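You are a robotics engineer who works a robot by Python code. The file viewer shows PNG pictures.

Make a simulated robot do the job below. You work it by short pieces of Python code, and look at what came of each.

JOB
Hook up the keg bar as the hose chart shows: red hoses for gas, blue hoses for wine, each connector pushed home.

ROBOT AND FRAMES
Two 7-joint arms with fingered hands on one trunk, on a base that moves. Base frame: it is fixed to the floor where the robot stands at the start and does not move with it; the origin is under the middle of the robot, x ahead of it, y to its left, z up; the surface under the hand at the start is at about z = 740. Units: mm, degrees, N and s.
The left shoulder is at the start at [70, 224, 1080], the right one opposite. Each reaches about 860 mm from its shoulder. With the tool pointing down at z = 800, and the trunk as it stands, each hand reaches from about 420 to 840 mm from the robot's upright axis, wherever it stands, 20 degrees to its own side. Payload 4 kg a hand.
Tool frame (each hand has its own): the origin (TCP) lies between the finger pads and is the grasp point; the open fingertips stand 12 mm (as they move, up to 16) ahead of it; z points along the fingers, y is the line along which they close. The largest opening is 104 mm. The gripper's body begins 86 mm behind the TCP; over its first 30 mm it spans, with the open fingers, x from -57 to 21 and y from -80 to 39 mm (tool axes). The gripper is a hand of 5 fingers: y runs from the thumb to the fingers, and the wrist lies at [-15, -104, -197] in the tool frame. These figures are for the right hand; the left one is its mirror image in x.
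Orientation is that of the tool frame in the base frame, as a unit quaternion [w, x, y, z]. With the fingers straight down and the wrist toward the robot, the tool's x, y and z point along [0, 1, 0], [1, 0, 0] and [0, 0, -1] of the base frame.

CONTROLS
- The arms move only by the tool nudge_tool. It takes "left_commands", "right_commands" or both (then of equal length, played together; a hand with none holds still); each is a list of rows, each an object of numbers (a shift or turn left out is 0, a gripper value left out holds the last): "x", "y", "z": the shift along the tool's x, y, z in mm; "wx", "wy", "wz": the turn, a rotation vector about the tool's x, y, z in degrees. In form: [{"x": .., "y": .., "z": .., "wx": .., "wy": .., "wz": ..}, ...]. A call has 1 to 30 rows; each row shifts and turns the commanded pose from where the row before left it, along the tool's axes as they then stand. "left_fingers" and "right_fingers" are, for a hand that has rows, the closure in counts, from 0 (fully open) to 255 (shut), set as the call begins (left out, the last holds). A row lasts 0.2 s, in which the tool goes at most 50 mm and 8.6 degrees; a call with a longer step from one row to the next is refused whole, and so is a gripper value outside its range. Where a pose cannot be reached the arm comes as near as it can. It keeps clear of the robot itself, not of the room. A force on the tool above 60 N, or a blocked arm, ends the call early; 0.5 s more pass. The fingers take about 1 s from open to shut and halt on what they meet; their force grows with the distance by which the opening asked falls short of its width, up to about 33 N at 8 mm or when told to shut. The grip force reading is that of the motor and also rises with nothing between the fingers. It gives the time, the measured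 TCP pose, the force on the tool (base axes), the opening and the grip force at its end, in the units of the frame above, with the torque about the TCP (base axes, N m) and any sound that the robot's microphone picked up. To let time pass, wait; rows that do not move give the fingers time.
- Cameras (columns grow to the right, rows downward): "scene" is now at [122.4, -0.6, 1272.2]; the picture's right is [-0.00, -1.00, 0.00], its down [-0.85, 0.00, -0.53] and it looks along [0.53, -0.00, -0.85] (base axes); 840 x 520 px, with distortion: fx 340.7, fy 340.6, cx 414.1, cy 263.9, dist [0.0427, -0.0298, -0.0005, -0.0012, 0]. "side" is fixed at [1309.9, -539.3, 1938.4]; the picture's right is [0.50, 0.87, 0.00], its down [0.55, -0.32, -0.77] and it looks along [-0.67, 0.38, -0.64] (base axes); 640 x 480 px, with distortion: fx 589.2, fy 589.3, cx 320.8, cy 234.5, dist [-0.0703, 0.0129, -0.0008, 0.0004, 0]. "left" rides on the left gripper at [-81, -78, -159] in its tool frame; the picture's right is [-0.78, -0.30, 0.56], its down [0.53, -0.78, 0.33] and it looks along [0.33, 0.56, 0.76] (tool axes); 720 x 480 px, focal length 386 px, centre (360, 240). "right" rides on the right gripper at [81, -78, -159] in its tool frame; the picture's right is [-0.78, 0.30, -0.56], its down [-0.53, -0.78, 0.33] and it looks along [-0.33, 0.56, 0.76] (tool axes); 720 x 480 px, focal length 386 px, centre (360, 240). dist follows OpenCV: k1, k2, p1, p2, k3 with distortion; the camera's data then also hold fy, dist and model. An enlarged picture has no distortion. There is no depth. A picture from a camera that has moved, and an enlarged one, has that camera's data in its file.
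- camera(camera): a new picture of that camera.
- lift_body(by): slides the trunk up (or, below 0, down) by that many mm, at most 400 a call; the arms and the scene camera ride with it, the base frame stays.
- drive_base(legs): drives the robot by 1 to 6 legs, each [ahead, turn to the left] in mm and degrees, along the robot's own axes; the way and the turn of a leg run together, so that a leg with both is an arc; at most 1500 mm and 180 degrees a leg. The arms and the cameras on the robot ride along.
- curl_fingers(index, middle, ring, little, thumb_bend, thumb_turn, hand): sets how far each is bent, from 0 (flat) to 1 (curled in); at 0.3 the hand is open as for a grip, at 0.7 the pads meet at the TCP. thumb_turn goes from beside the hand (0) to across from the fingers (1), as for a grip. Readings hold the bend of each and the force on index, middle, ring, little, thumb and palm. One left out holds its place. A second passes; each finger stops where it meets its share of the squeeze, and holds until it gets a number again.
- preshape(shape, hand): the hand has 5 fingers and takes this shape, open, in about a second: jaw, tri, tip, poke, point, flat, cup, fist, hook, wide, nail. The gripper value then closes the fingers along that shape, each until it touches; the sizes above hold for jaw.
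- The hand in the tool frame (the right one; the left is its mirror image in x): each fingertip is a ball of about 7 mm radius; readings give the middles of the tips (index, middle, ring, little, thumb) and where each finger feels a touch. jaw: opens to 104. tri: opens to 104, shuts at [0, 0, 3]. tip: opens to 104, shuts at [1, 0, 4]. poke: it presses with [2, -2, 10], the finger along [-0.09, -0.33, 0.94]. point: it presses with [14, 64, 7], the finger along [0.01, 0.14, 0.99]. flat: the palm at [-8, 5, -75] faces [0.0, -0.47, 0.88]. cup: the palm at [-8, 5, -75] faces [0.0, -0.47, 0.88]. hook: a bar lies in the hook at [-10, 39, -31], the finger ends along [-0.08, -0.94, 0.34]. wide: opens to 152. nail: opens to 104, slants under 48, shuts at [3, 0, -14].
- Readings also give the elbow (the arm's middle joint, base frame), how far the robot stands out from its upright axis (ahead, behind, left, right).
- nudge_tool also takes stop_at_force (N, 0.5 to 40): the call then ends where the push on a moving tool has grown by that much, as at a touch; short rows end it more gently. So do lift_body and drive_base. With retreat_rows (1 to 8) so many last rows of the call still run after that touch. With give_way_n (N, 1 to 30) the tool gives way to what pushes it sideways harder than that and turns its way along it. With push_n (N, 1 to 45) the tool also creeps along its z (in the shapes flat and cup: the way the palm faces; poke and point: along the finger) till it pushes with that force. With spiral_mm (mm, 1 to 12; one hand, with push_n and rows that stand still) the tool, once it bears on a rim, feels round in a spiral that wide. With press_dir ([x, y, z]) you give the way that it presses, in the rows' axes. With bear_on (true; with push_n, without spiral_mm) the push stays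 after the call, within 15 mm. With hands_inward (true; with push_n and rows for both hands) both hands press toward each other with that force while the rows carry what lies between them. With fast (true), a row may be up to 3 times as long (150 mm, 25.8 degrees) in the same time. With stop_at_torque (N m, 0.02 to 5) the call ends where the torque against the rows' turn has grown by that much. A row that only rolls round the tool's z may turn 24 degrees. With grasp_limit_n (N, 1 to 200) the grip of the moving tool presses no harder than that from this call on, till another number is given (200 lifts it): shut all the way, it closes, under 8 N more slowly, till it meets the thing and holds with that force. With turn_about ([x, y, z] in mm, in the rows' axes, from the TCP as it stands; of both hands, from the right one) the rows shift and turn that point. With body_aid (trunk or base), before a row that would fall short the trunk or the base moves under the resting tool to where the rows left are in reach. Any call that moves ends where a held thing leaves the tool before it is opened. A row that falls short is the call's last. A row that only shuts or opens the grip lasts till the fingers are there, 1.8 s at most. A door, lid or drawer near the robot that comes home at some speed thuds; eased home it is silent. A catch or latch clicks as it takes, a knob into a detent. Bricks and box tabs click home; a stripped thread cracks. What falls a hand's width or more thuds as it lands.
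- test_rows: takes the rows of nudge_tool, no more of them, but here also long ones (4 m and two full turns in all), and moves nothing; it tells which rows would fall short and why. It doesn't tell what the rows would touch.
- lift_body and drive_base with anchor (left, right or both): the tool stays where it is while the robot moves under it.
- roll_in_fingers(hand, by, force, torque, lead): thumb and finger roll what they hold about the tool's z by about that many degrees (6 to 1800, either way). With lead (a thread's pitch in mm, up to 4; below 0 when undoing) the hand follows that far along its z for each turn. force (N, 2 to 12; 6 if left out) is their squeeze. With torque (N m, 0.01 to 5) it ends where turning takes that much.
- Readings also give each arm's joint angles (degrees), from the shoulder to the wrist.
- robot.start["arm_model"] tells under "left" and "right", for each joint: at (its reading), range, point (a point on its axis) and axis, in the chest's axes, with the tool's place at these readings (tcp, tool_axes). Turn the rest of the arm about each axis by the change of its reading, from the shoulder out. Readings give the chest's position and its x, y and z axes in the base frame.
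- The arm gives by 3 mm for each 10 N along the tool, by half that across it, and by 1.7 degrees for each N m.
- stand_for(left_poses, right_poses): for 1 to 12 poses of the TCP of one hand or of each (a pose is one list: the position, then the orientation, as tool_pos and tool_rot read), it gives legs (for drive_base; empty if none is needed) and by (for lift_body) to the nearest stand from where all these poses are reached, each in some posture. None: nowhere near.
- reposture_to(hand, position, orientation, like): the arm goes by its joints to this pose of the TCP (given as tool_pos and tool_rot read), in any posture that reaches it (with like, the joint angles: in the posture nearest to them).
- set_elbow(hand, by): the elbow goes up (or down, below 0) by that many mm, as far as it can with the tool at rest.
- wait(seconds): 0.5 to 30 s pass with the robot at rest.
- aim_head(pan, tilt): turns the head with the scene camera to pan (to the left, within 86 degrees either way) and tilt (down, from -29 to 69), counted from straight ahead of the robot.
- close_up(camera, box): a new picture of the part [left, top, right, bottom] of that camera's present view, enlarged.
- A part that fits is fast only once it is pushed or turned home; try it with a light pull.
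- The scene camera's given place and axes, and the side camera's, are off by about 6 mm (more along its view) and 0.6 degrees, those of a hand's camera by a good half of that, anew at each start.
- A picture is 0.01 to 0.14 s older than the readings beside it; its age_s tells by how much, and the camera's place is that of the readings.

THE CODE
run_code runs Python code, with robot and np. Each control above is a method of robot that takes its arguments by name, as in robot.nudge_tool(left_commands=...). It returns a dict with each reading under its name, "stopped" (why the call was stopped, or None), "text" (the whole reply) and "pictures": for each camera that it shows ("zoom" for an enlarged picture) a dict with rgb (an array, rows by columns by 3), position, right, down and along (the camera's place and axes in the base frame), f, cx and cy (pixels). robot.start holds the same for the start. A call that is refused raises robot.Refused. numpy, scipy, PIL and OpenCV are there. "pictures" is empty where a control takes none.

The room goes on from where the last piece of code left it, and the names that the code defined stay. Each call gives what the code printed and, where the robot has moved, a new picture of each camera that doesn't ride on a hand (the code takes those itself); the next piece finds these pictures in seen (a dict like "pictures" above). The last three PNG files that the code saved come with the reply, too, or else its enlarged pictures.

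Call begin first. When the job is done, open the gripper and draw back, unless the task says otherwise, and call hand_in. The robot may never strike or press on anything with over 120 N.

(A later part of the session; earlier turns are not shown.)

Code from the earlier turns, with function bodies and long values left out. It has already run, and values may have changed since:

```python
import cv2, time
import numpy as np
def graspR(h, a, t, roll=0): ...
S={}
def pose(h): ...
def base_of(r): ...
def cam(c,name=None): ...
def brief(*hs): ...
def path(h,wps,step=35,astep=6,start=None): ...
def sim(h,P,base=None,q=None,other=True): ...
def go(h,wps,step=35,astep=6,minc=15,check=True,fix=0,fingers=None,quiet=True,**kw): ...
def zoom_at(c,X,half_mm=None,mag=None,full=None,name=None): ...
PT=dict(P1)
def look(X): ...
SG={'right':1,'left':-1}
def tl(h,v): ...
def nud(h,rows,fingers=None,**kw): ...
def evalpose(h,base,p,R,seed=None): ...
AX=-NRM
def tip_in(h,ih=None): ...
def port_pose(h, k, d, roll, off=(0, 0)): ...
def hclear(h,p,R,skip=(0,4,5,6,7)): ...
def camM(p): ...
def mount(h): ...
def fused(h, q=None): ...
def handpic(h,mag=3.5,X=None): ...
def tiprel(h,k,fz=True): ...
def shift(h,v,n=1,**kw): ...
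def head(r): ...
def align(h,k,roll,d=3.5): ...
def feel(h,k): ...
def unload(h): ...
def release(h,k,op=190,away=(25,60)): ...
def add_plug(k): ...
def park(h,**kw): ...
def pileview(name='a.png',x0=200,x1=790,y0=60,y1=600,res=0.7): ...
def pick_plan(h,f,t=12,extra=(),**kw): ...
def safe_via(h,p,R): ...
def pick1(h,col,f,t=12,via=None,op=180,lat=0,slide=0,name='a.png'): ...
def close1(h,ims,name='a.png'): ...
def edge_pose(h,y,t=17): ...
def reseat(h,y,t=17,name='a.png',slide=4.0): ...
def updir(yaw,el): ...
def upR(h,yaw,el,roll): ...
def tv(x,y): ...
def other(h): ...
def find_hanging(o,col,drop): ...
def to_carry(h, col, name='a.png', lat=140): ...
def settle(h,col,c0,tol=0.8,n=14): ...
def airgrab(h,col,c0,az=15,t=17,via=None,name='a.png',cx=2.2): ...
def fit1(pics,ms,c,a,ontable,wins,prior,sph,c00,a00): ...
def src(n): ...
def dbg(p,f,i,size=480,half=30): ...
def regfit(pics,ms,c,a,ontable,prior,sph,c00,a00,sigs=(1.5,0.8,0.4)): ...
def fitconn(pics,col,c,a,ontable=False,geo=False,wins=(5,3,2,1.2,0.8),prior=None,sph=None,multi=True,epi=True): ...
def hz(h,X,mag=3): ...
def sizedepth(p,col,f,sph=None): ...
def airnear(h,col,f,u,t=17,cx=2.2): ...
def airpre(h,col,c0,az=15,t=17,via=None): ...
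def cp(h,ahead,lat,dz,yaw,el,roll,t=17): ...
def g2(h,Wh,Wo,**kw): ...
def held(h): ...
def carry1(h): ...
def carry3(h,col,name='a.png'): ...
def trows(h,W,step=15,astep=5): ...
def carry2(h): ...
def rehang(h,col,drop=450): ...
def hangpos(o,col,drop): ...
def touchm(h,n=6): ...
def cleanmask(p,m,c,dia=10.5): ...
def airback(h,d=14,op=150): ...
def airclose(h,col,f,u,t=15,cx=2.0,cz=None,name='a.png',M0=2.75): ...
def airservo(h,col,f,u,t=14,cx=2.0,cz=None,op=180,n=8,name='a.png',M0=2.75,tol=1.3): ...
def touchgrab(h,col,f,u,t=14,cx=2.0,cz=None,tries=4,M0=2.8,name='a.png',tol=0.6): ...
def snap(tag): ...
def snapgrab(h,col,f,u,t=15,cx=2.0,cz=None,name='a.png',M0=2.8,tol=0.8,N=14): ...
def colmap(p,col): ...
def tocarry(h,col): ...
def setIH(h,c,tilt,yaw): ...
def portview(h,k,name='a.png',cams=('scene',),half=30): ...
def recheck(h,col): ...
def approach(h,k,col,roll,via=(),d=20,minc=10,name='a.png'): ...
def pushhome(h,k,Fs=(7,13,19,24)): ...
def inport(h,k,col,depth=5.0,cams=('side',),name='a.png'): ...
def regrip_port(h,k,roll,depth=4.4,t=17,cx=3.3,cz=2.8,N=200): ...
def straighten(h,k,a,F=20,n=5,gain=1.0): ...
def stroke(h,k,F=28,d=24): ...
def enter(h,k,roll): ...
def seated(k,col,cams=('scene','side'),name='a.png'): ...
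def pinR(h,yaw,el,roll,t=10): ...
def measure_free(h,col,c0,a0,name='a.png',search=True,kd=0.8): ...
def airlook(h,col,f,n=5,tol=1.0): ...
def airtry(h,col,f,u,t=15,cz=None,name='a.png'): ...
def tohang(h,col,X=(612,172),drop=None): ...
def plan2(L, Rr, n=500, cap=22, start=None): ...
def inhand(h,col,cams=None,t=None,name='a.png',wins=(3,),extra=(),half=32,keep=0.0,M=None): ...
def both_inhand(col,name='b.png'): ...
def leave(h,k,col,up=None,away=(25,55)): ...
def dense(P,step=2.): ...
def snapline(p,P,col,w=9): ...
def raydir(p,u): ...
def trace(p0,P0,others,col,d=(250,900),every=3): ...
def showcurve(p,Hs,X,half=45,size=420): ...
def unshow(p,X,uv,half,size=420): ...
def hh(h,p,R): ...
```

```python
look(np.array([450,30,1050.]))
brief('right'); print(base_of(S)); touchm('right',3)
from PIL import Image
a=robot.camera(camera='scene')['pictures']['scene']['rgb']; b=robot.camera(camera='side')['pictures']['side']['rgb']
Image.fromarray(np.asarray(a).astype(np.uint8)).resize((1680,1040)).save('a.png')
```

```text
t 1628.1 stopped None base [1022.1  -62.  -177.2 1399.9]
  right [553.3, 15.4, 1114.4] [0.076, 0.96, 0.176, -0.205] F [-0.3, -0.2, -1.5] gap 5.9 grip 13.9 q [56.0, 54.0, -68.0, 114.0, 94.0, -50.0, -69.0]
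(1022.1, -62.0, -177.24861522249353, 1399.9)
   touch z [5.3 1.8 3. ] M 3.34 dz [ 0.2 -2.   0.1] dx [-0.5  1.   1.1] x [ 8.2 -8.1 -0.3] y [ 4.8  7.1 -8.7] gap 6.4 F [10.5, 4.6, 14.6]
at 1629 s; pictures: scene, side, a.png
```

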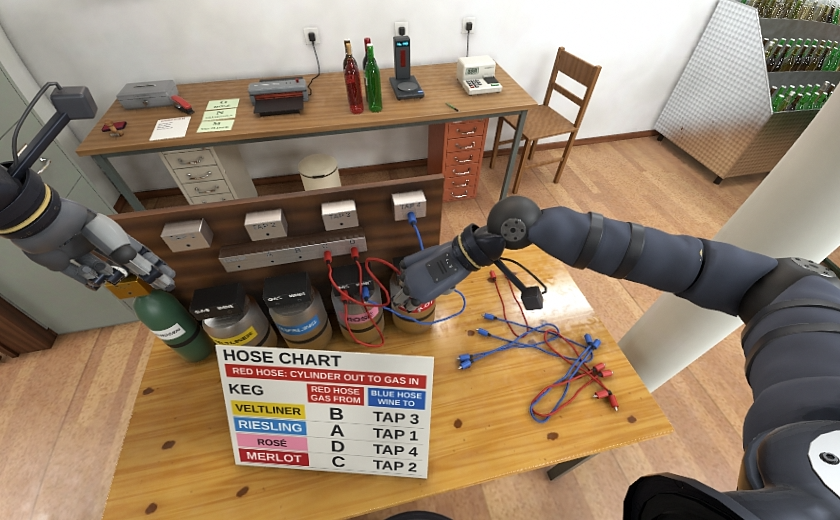

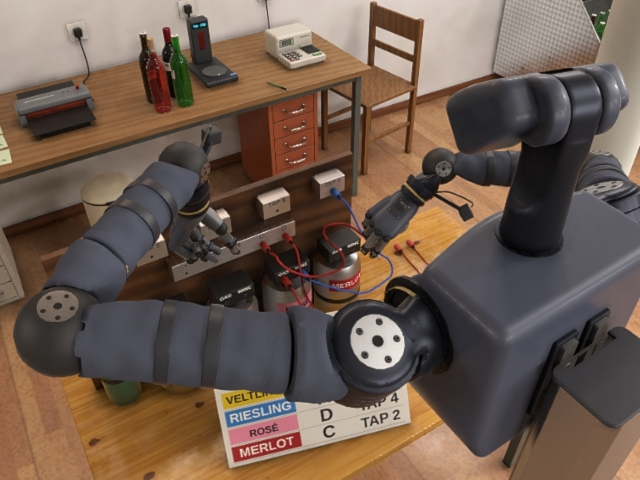

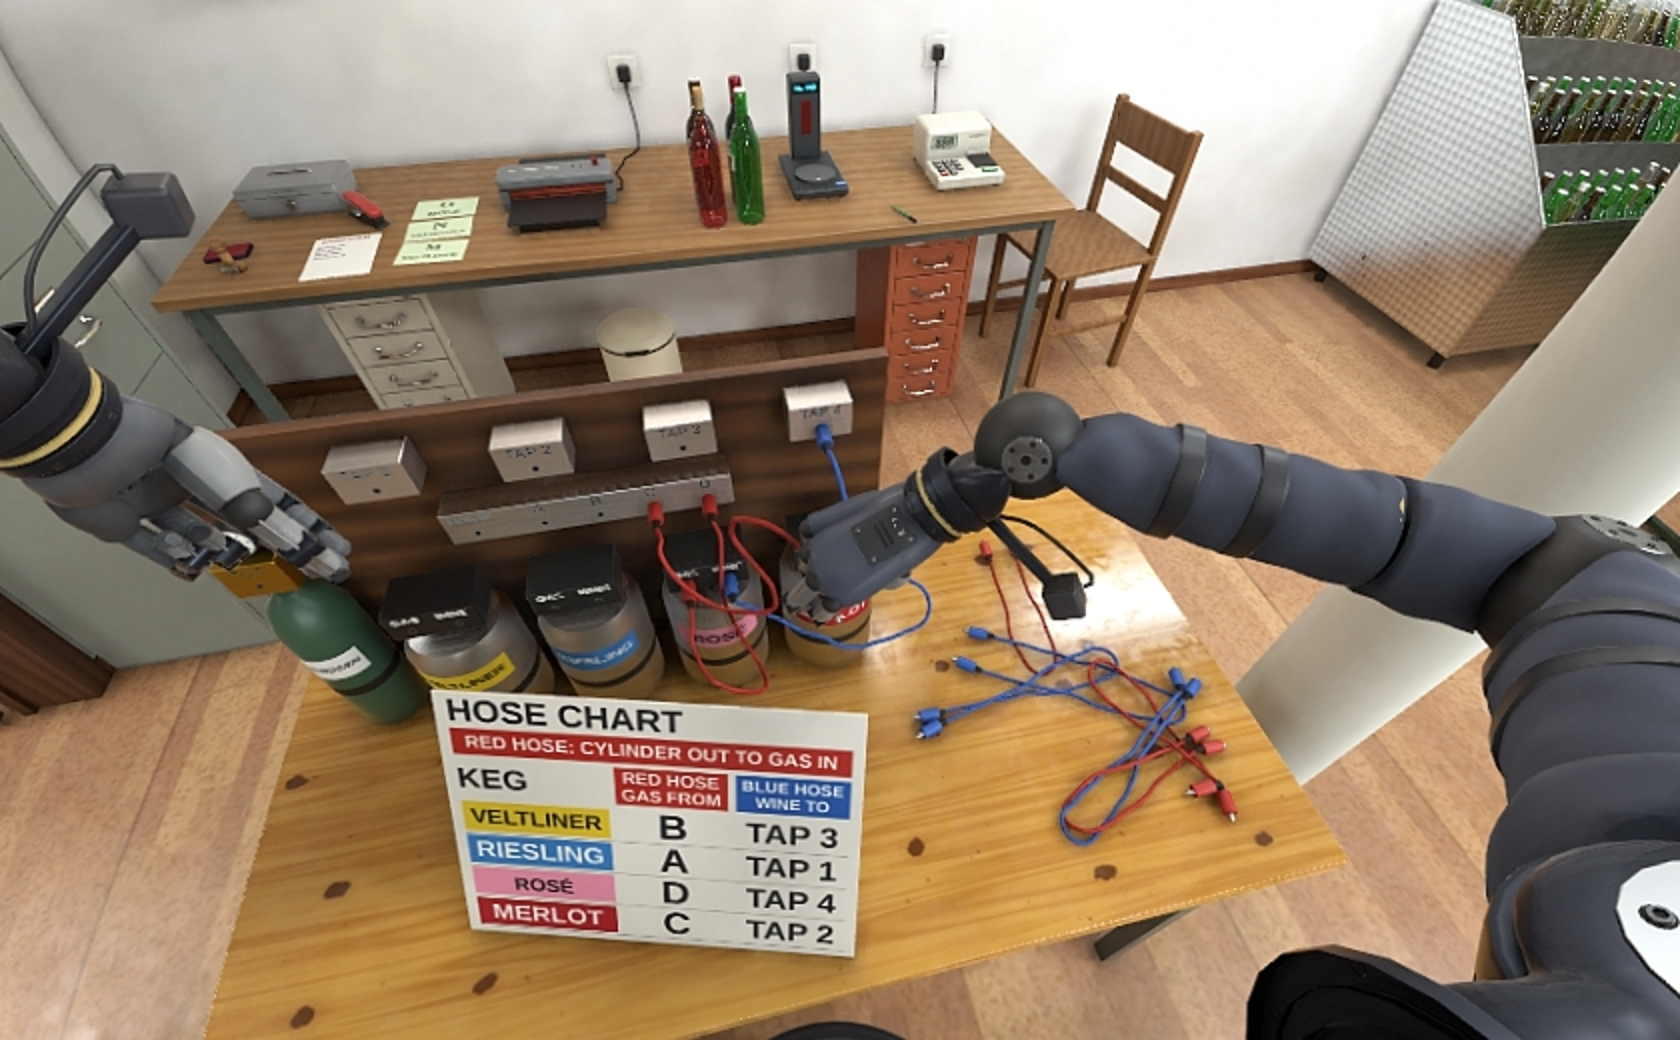

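```python
print(PT['C'],PT['MG'],PT['D'])
import inspect
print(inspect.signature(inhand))
M=touchm('right',4)
f=inhand('right','red',M=M,name='a.png')
W=[(np.array([565,15,1190.]),graspR('right',updir(-15,-10),16,0)),
   (np.array([560,5,1220.]),graspR('right',updir(-80,25),16,0)),
   (np.array([545,10,1210.]),graspR('right',updir(-130,15),16,SG['right']*25)),
   (np.array([530,20,1170.]),graspR('right',updir(-165,0),16,SG['right']*45))]
print(sim('right',path('right',W,15,5)))
```

```text
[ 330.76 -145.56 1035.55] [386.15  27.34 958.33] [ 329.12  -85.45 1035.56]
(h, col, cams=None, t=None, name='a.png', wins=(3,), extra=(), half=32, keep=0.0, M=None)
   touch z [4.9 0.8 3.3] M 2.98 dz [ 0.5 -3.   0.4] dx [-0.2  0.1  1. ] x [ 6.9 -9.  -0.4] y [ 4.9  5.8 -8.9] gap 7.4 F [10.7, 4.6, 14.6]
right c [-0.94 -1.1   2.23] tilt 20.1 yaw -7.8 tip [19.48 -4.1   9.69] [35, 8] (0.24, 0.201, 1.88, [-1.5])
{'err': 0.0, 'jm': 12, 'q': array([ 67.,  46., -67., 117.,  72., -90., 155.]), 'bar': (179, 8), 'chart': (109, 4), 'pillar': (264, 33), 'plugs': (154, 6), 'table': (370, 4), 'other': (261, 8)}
at 1631 s; pictures: scene, side, a.png
```

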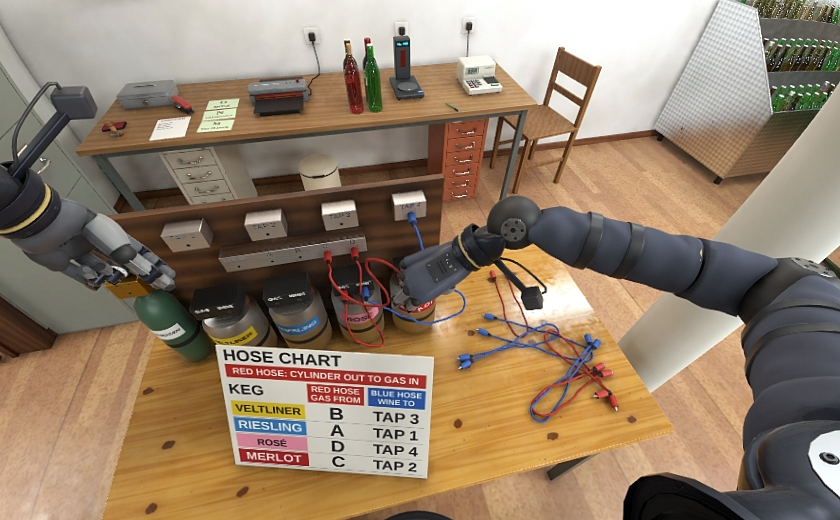

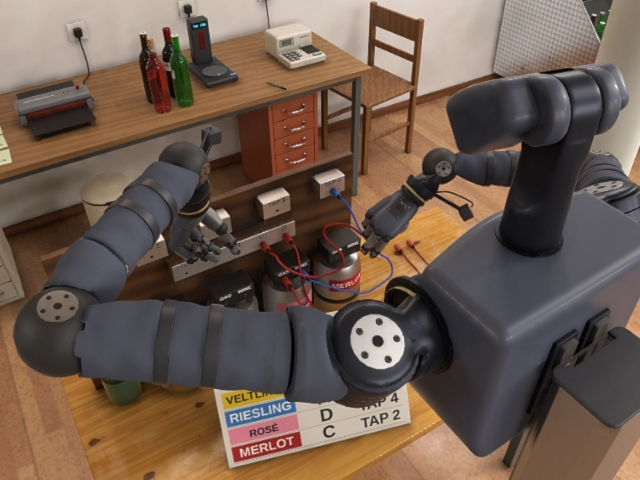

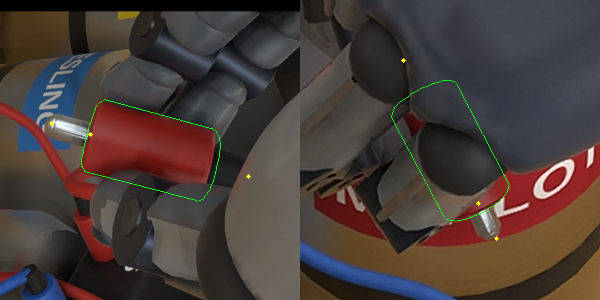

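```python
r=go('right',W[:2],step=12,astep=4,minc=25); brief('right'); touchm('right',3)
look(np.array([480,-30,1150.]))
def view(X,half=200,cams=('scene','side'),name='a.png',size=600):
    ims=[]
    for c in cams:
        p=cam(c); k=p['f']/((np.array(X)-p['position'])@np.array(p['along']))
        W_=np.asarray(p['rgb']).shape[1]; mag=min(6,max(1.0,np.asarray(p['rgb']).shape[0]/(2*half*k)))
        q=zoom_at(c,np.array(X,float),mag=mag); im=np.asarray(q['rgb']).astype(np.uint8)
        ims.append(cv2.resize(im,(int(size*im.shape[1]/im.shape[0]),size),interpolation=cv2.INTER_CUBIC))
    Image.fromarray(np.hstack(ims)).save(name)
view([470,-40,1130],half=190)
```

```text
t 1637.6 stopped None base [1022.3  -62.  -177.2 1400.5]
  right [561.3, 2.4, 1220.6] [0.227, 0.718, -0.6, 0.271] F [-0.3, 1.0, -1.2] gap 6.0 grip 14.1 q [58.0, 62.0, -62.0, 131.0, 62.0, -47.0, 76.0]
   touch z [4.9 0.5 3.2] M 2.86 dz [ 1.5 -3.9  0.4] dx [-1.2  0.2  0.8] x [ 9.2 -8.   0.6] y [ 3.7  7.1 -9.7] gap 6.1 F [10.2, 4.9, 14.6]
at 1640 s; pictures: scene, side, a.png
```

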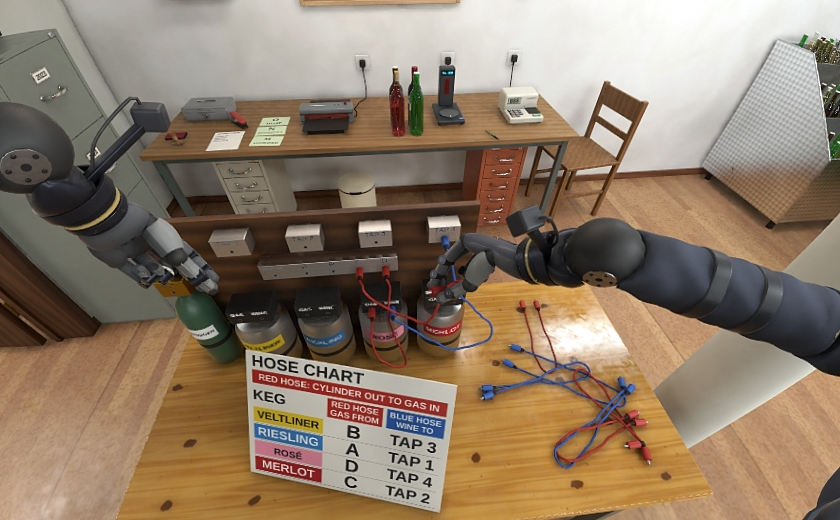

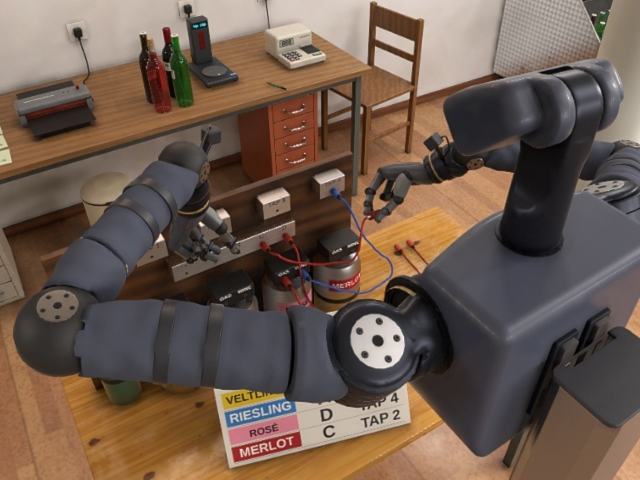

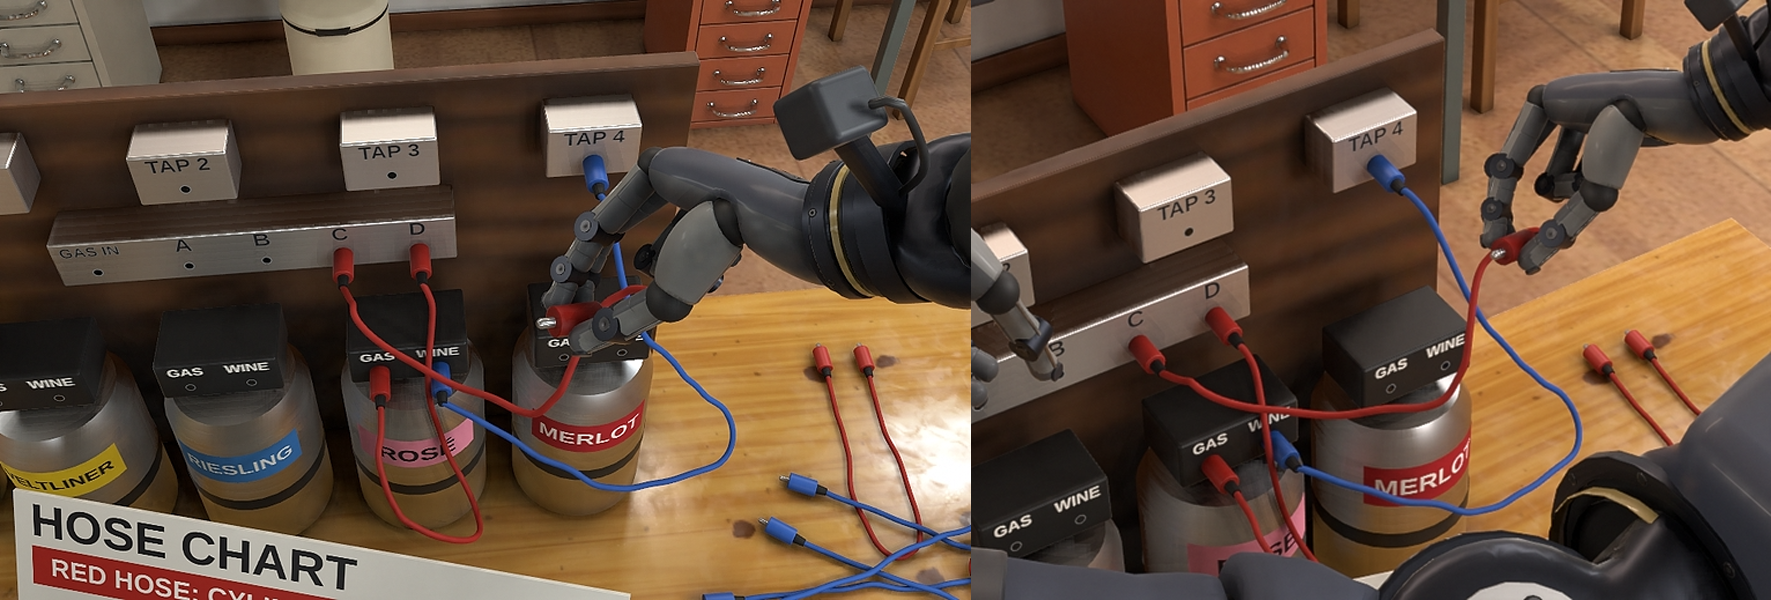

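```python
W=[(np.array([560,5,1235.]),graspR('right',updir(-110,38),18,SG['right']*5)),
   (np.array([545,10,1225.]),graspR('right',updir(-145,25),18,SG['right']*25))]
print(sim('right',path('right',W,15,5)))
r=go('right',W,step=12,astep=4,minc=25); brief('right'); touchm('right',3)
view([470,-40,1130],half=190)
```

```text
{'err': 5.7, 'jm': 3, 'q': array([  38.,   32.,  -37.,  138.,   31., -106.,  128.]), 'bar': (202, 9), 'chart': (201, 12), 'pillar': (264, 33), 'plugs': (189, 6), 'table': (377, 33), 'other': (285, 4)}
sim right {'err': 5.6, 'jm': 3, 'q': array([  38.,   32.,  -36.,  138.,   31., -106.,  127.]), 'bar': (202, 9), 'chart': (201, 12), 'pillar': (263, 33), 'plugs': (189, 6), 'table': (369, 33), 'other': (285, 4)}
Traceback (most recent call last):
  File "code243", line 4, in <module>
    r=go('right',W,step=12,astep=4,minc=25); brief('right'); touchm('right',3)
Exception: path not clear
at 1640 s; pictures: none, as the robot has not moved
```

```python
for e1,e2,r1,r2,z in [(30,15,10,30,1225),(25,15,15,35,1220),(30,20,20,40,1210),(25,10,5,25,1220)]:
    W=[(np.array([545,5,z+5.]),graspR('right',updir(-110,e1),18,SG['right']*r1)),
       (np.array([530,10,z-5.]),graspR('right',updir(-145,e2),18,SG['right']*r2))]
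    print(e1,e2,r1,r2,sim('right',path('right',W,15,5)))
```

```text
30 15 10 30 {'err': 0.0, 'jm': 8, 'q': array([ 59.,  42., -54., 128.,  54., -97., 138.]), 'bar': (185, 8), 'chart': (207, 12), 'pillar': (263, 33), 'plugs': (171, 6), 'table': (449, 33), 'other': (278, 24)}
25 15 15 35 {'err': 0.0, 'jm': 12, 'q': array([ 60.,  46., -56., 126.,  59., -90., 137.]), 'bar': (180, 8), 'chart': (200, 12), 'pillar': (262, 33), 'plugs': (165, 8), 'table': (451, 5), 'other': (286, 4)}
30 20 20 40 {'err': 0.0, 'jm': 14, 'q': array([ 49.,  47., -47., 127.,  56., -83., 132.]), 'bar': (173, 8), 'chart': (184, 12), 'pillar': (262, 33), 'plugs': (155, 8), 'table': (439, 12), 'other': (286, 4)}
25 10 5 25 {'err': 0.0, 'jm': 6, 'q': array([  66.,   40.,  -61.,  126.,   54., -102.,  140.]), 'bar': (186, 8), 'chart': (203, 5), 'pillar': (263, 33), 'plugs': (170, 6), 'table': (449, 33), 'other': (254, 24)}
at 1640 s; pictures: none, as the robot has not moved
```

```python
e1,e2,r1,r2,z=30,20,18,36,1220
W=[(np.array([545,5,z+5.]),graspR('right',updir(-110,e1),18,SG['right']*r1)),
   (np.array([530,10,z-5.]),graspR('right',updir(-145,e2),18,SG['right']*r2))]
r=go('right',W,step=12,astep=4,minc=25); brief('right'); touchm('right',3)
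view([470,-40,1130],half=190)
```

```text
t 1643.8 stopped None base [1020.5  -61.3 -177.2 1397.3]
  right [529.8, 12.2, 1215.1] [-0.202, -0.276, 0.856, -0.387] F [-0.1, -0.5, -0.6] gap 6.1 grip 14.0 q [60.0, 50.0, -58.0, 129.0, 57.0, -82.0, 139.0]
   touch z [5.1 0.8 2.9] M 2.93 dz [-0.  -3.1  0. ] dx [-1.6  0.3  1.4] x [ 7.2 -8.5  0. ] y [  4.8   6.9 -10.2] gap 6.1 F [10.4, 4.4, 14.1]
at 1645 s; pictures: scene, side, a.png
```

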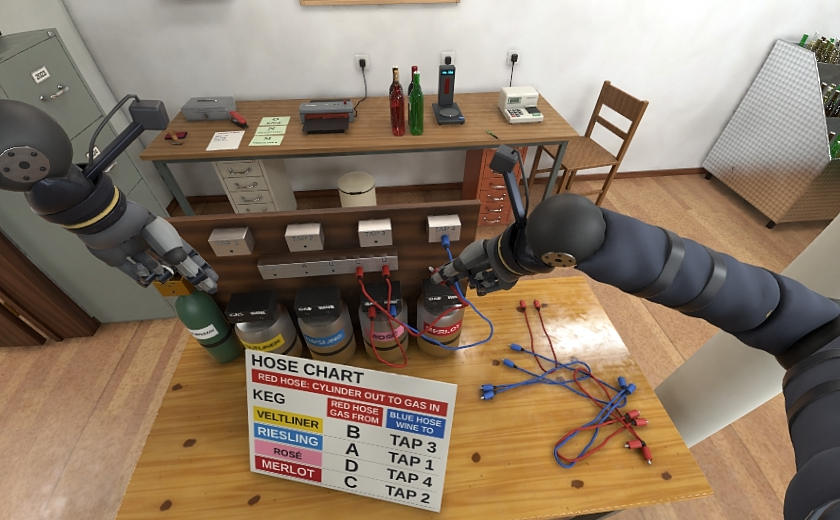

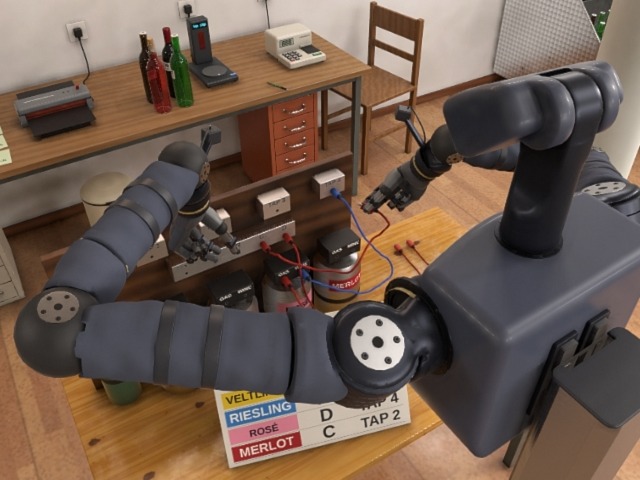

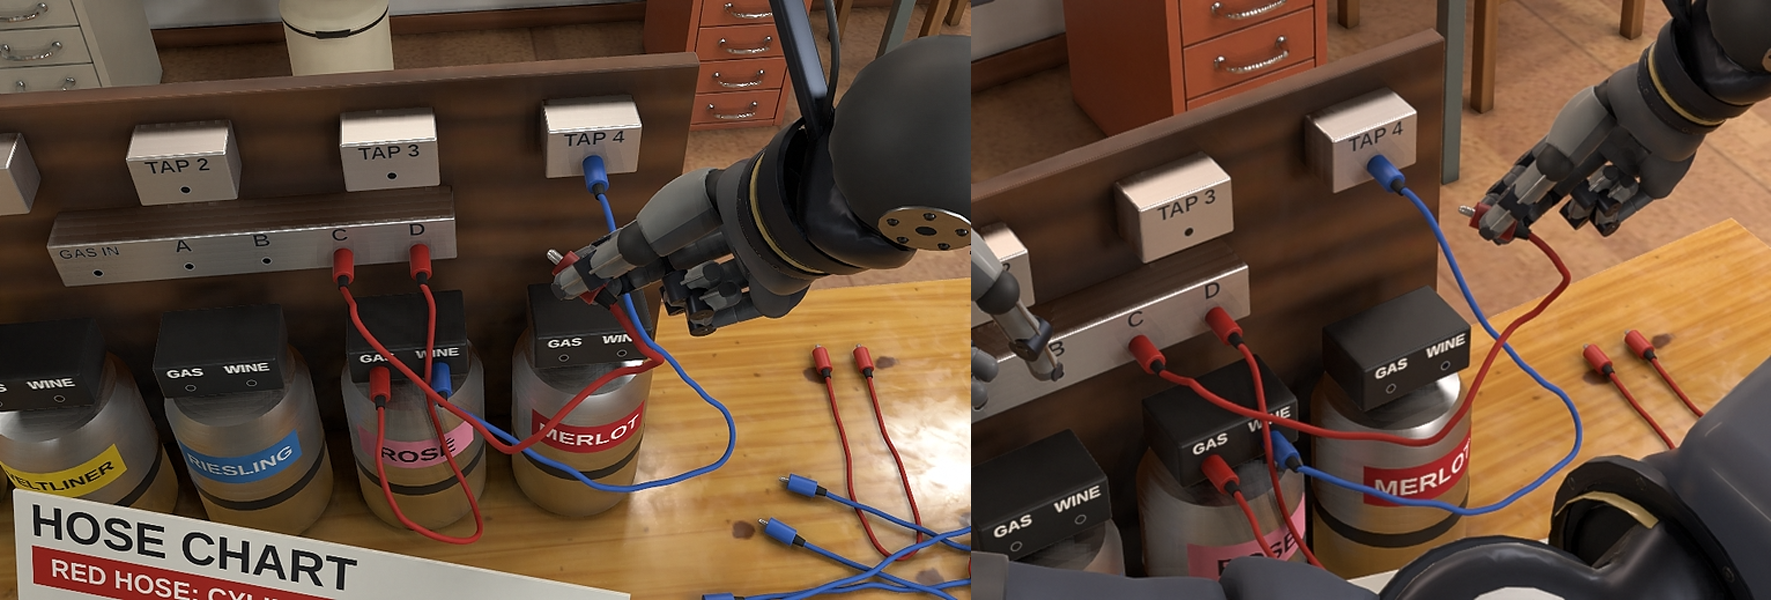

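```python
look(pose('right')[0]); M=touchm('right',5)
f=inhand('right','red',M=M,name='a.png')
for ro in (25,35,45,55):
    p,R=port_pose('right','MG',-8.7,ro); print(ro,hclear('right',p,R),evalpose('right',base_of(S),p,R))
```

```text
touch z [5.  1.  2.8] M 2.93 dz [-0.1 -2.9 -0.1] dx [-1.6 -0.2  1.6] x [ 7.2 -9.   0.2] y [ 4.9  7.1 -9.9] gap 6.1 F [10.2, 4.5, 14.1]
right c [-0.44 -1.25  3.01] tilt 24.5 yaw -10.4 tip [19.21 -5.2  11.96] [45, 30] (0.19, 0.091, 0.1, [0.7])
25 {'bar': (9, 1), 'chart': (120, 19), 'plugs': (23, 24)} (19.238749330487764, array([ 42.63,  12.18, -51.57,  71.63,  18.01, -94.94, 152.76]))
35 {'bar': (9, 1), 'chart': (123, 19), 'plugs': (20, 24)} (24.14963689629235, array([ 37.55,  13.29, -41.68,  75.  ,  20.24, -90.75, 147.85]))
45 {'bar': (9, 1), 'chart': (125, 19), 'plugs': (33, 24)} (26.439150781119167, array([ 34.53,  15.44, -36.08,  76.59,  27.27, -85.47, 144.65]))
55 {'bar': (10, 1), 'chart': (127, 19), 'plugs': (56, 24)} (29.288963802021044, array([ 33.31,  19.26, -34.98,  76.44,  38.39, -78.45, 142.71]))
at 1647 s; pictures: scene, side, a.png
```

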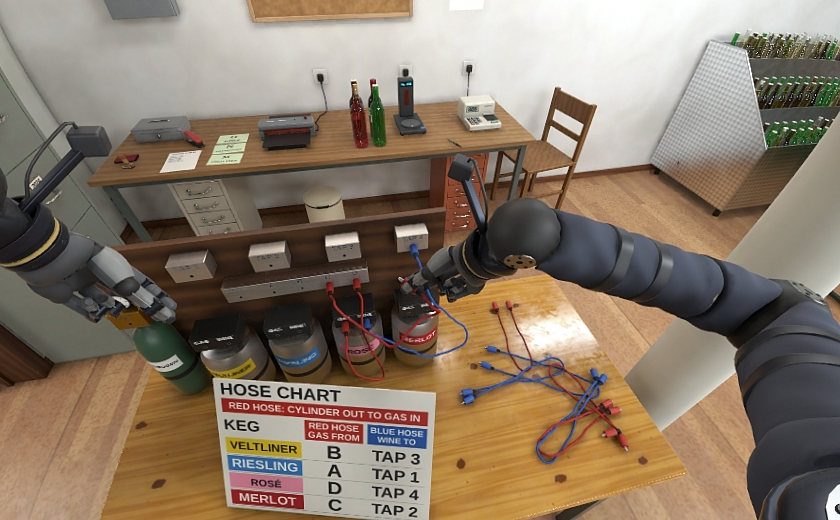

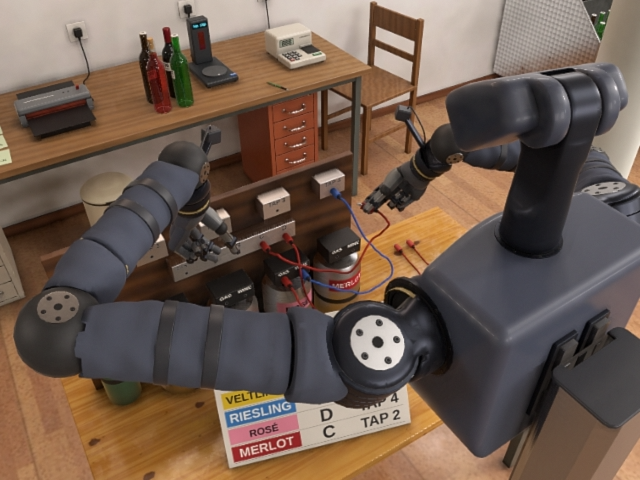

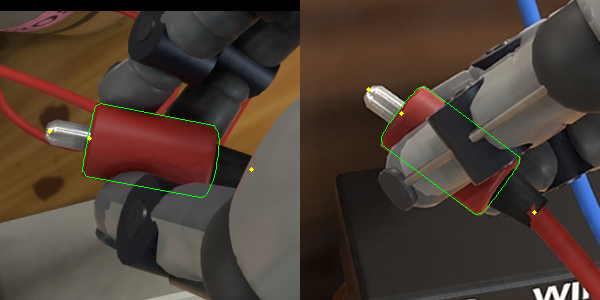

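```python
ro=45
f=approach('right','MG','red',ro,via=[port_pose('right','MG',100,ro,off=(-10,150)),port_pose('right','MG',65,ro,off=(-10,40))],name='b.png'); touchm('right',3)
view(PT['MG']+[30,0,30],half=110)
```

```text
t 1652.9 stopped None base [1021.8  -62.2 -177.2 1399.5]
  right [428.4, 33.0, 959.1] [-0.158, 0.154, 0.908, -0.355] F [-0.4, 0.5, -0.3] gap 6.0 grip 13.7 q [37.0, 25.0, -50.0, 84.0, 36.0, -82.0, 156.0]
right c [-0.5  -1.5   2.97] tilt 25.4 yaw -10.1 tip [19.02 -5.34 12.24] [36] (0.17, 0.118, 0.35, [])
(array([19.53,  2.  , -0.09]), array([-0.09, -0.83]))
   touch z [4.8 1.3 3.2] M 3.11 dz [-0.3 -2.6  0.3] dx [-1.8  0.1  1.4] x [ 7.  -8.7  0. ] y [  3.9   6.3 -10.2] gap 6.0 F [10.2, 4.2, 14.0]
at 1654 s; pictures: scene, side, a.png
```

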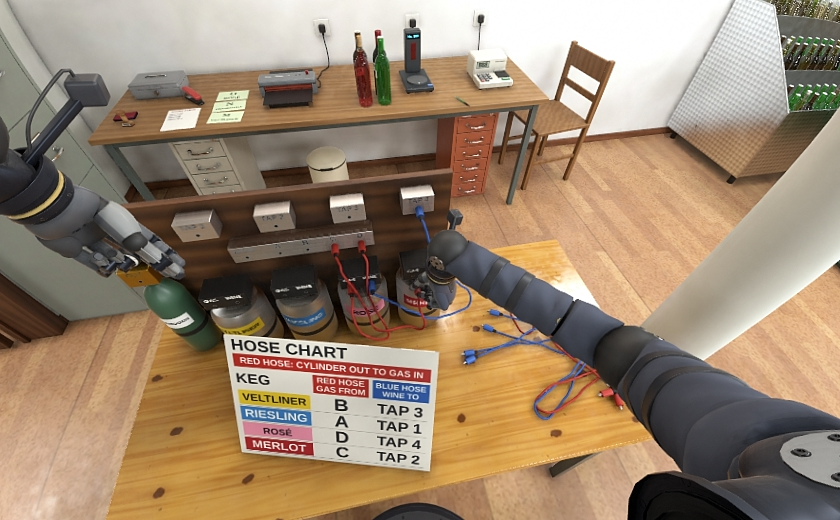

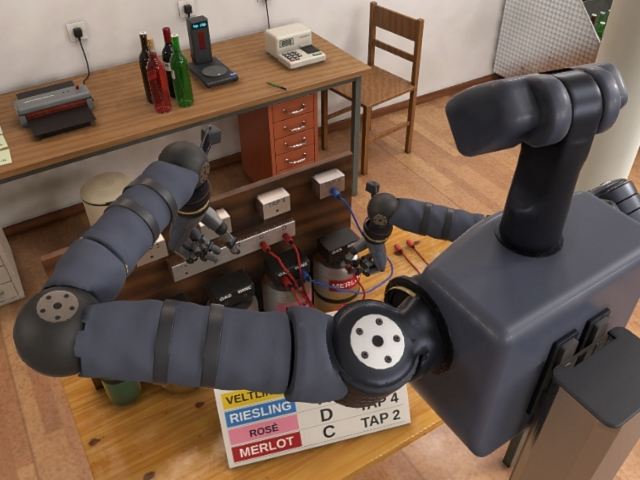

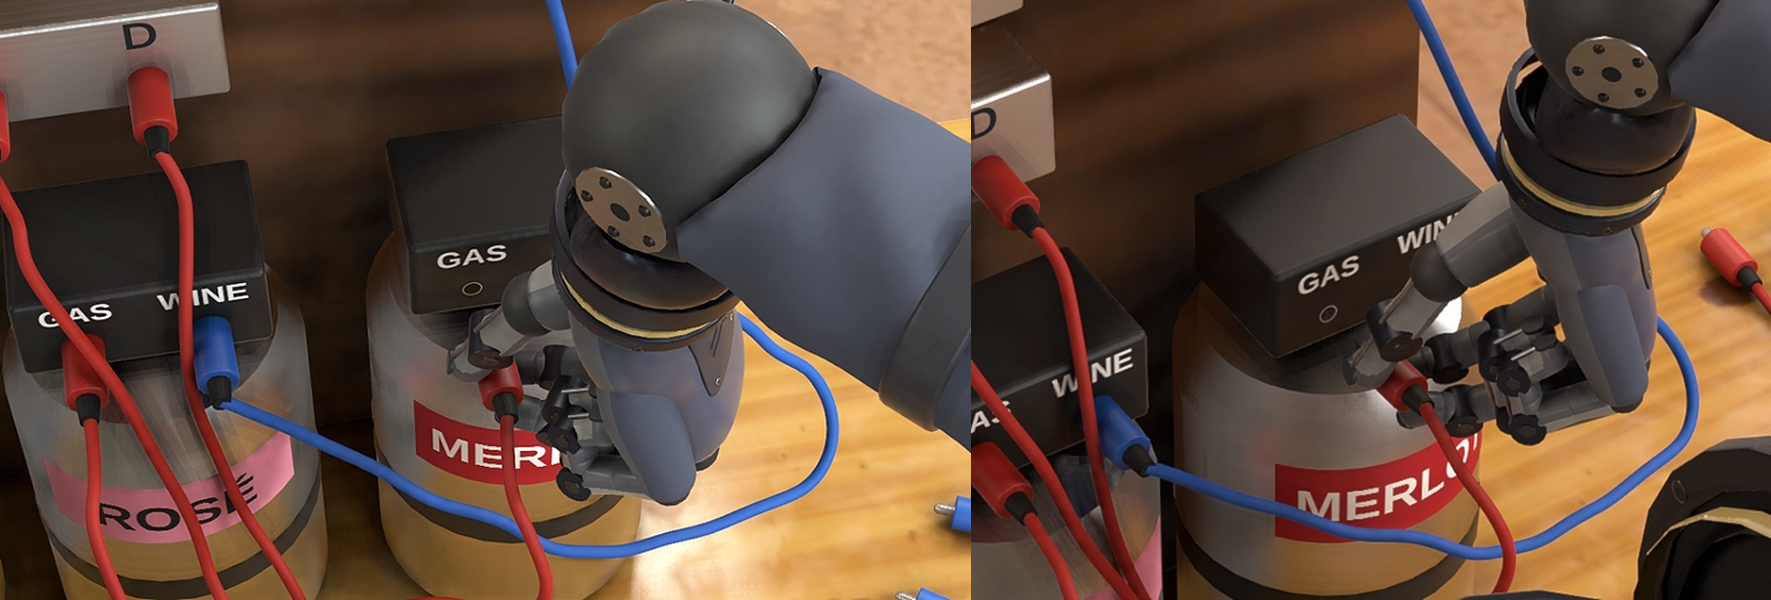

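```python
ims=portview('right','MG',name='a.png',cams=('scene','side'))
```

```text
at 1654 s; pictures: a.png
```

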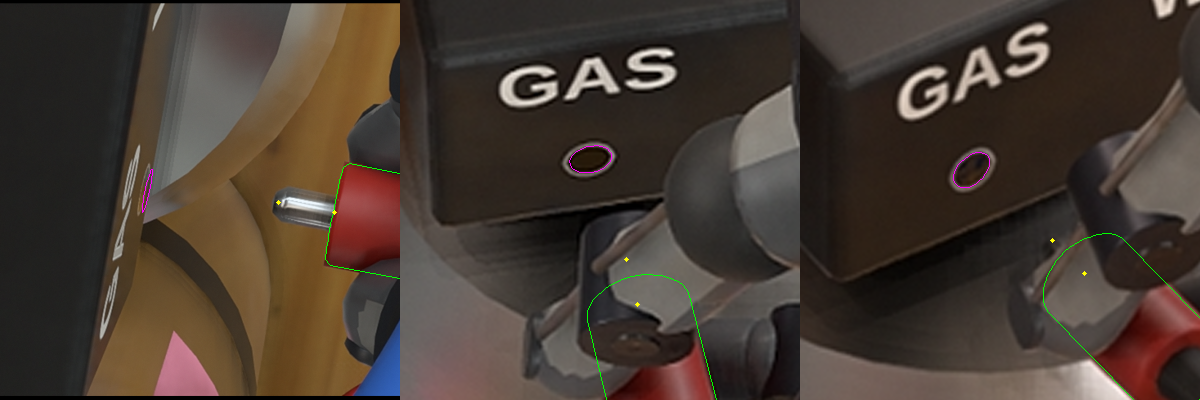

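```python
ok=enter('right','MG',45); print(ok)
```

```text
aligned [ 5.5  -2.28 -1.38]
aligned [ 4.27 -0.07 -0.18]
feel [-2.54  0.1   1.03] [ 0.12 -0.32] [0.1, 0.2, -0.1] True
7 [] [4.9, 1.0, 0.8] [-4.45 -0.2  -0.6 ]
   touch z [5.2 2.4 3.3] M 3.63 dz [ 0.9 -1.3  0.5] dx [-0.7  0.1  0.8] x [ 7.  -8.3 -2.1] y [ 4.8  6.8 -9.4] gap 5.7 F [11.2, 9.7, 19.7]
True
at 1660 s; pictures: scene, side, a.png
```

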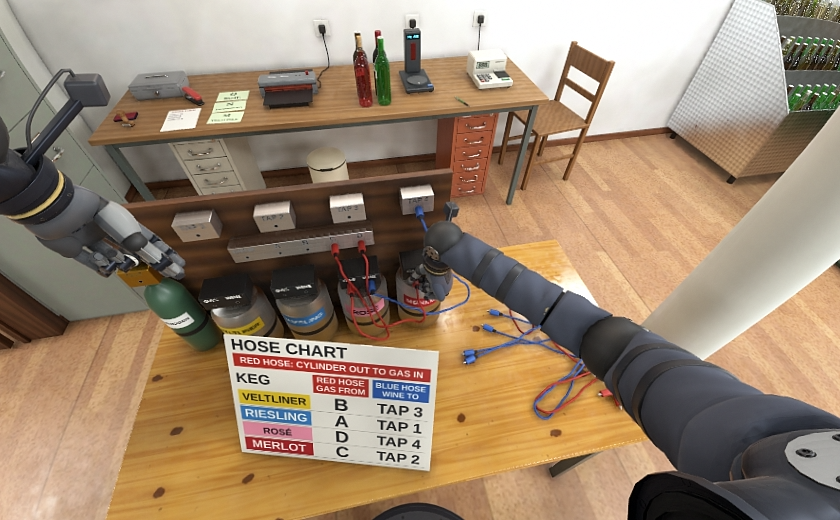

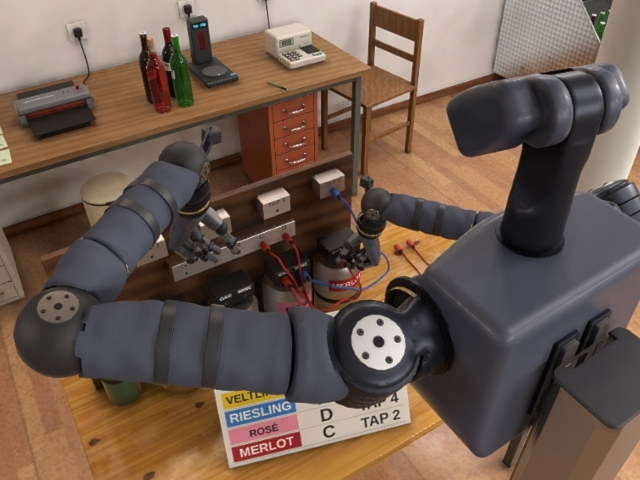

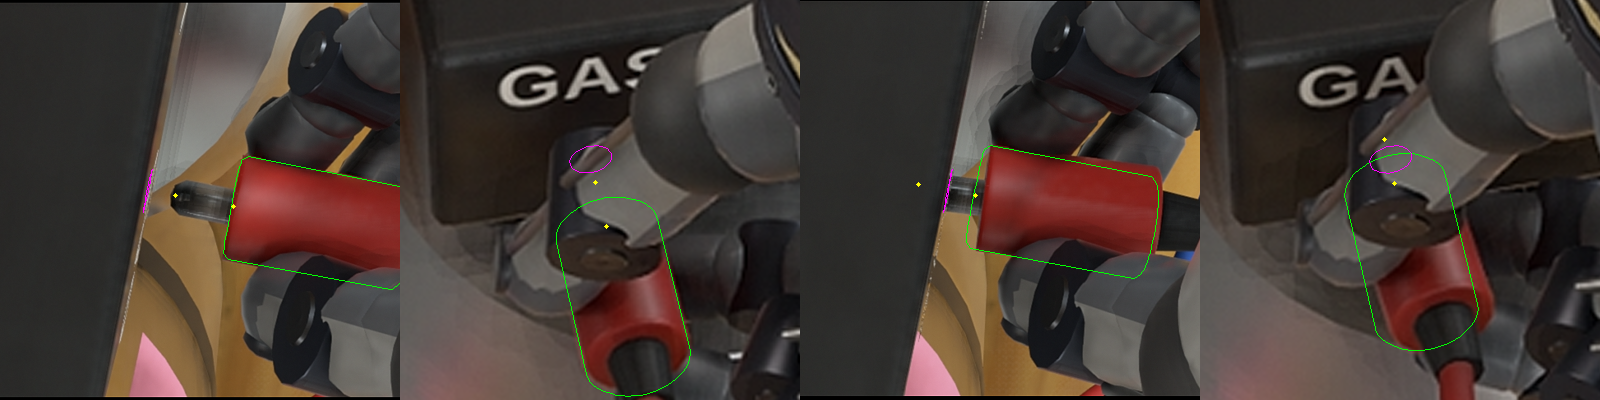

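```python
sn=stroke('right','MG',F=16,d=14); print(sn); portview('right','MG'); touchm('right',2)
```

```text
stroke None False [17.9, 3.3, -0.1] [-9.11  0.98 -0.98] [[8.1, 7.7, 3.6], [-7.3, 12.0, 3.9], [-7.1, -10.3, 2.5]] [15.2, 10.0, 0.1, 0.0, 20.5, 0.0]
False
   touch z [7.2 1.8 2.2] M 3.75 dz [ 3.6 -1.9 -0.3] dx [ 0.1 -1.5  1.2] x [ 8.2 -9.2 -5.9] y [ 6.2  9.  -7.2] gap 5.8 F [16.1, 10.0, 20.5]
at 1661 s; pictures: scene, side, a.png
```

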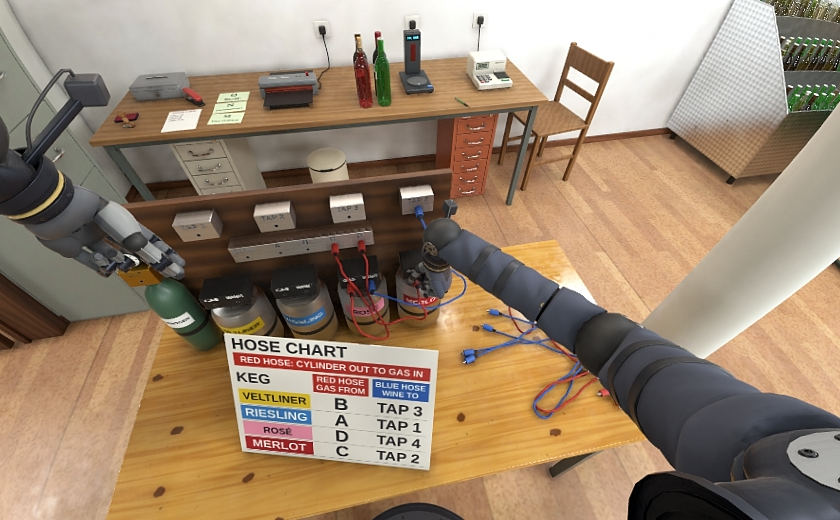

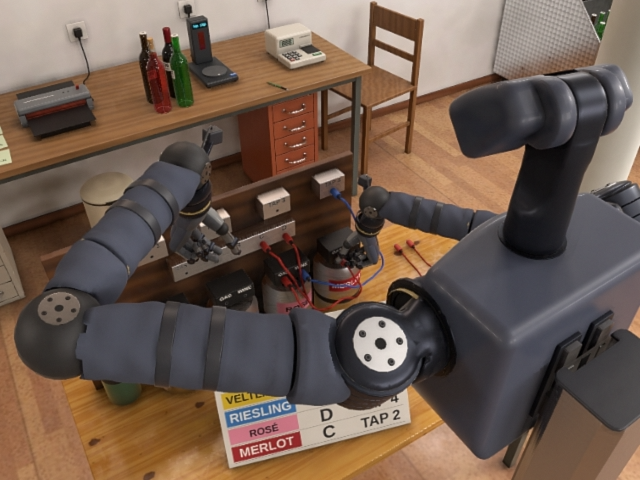

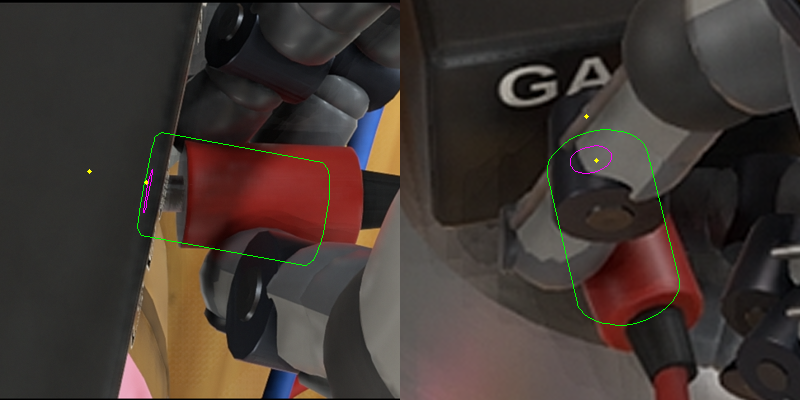

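```python
print(src('unload')[1])
h,k='right','MG'
r=nud(h,[{}]*5,push_n=6,press_dir=tl(h,AX)); print(S[h+'_force'],tiprel(h,k))
nud(h,[{}]*4,200); print(S[h+'_force'],tiprel(h,k))
f=inport(h,k,'red',depth=4.5,cams=('scene','side'))
```

```text
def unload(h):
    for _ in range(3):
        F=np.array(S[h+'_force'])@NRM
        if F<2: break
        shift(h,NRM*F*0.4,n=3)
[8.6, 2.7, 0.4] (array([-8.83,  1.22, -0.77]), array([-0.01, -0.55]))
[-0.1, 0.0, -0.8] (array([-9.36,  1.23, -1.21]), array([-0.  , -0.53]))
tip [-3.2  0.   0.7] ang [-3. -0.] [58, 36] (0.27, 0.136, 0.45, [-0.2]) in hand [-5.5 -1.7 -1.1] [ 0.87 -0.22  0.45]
at 1666 s; pictures: scene, side, a.png
```

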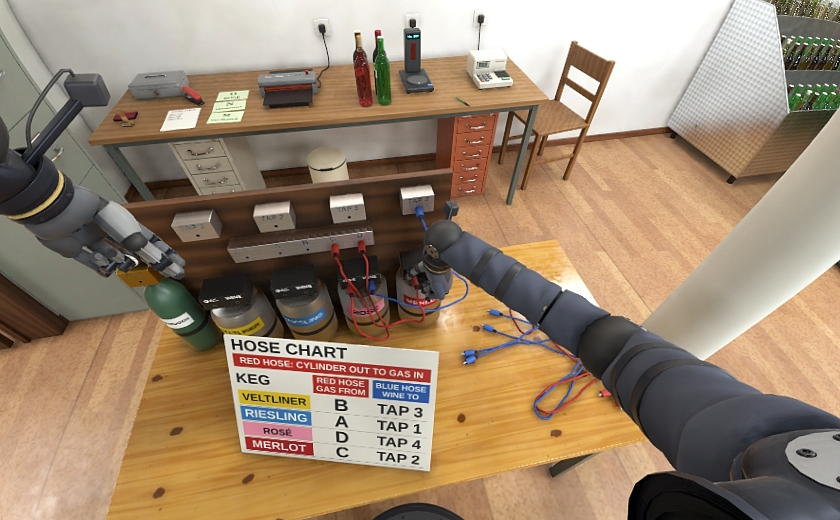

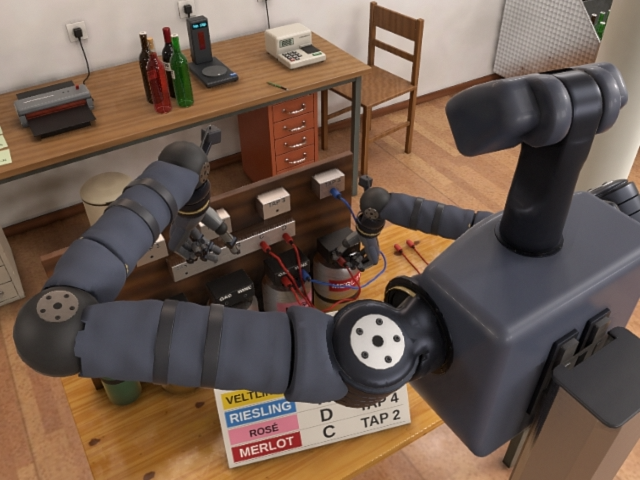

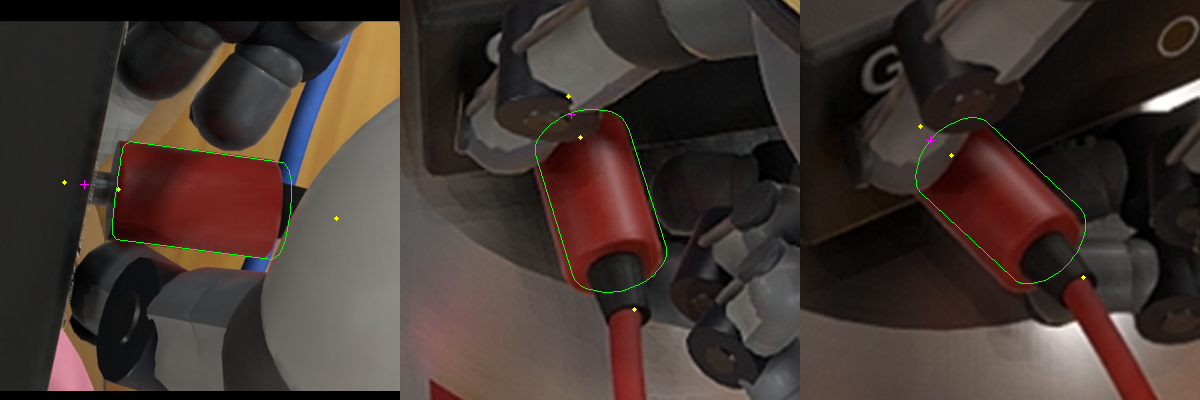

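```python
setIH(h,[9.5,0.3,5.2],18,0); p,R=port_pose(h,k,-8.7,45); print(hclear(h,p,R))
ok=regrip_port(h,k,45,depth=4.3,t=18,cx=9.5,cz=5.2); print(ok)
f=inport(h,k,'red',depth=4.3,cams=('scene','side'))
```

```text
{'bar': (15, 8), 'chart': (125, 19), 'plugs': (32, 24)}
regrip err [-2.7 -2.1  0.6]
regrip err [-2.2 -0.3  1. ]
regrip err [ 0.2  0.6 -0.5]
True
tip [-3.2  0.  -0.1] ang [-3.  1.] [75, 21] (0.28, 0.085, 0.56, [-0.2]) in hand [8.8 0.8 4.6] [ 0.94 -0.05  0.33]
at 1670 s; pictures: scene, side, a.png
```

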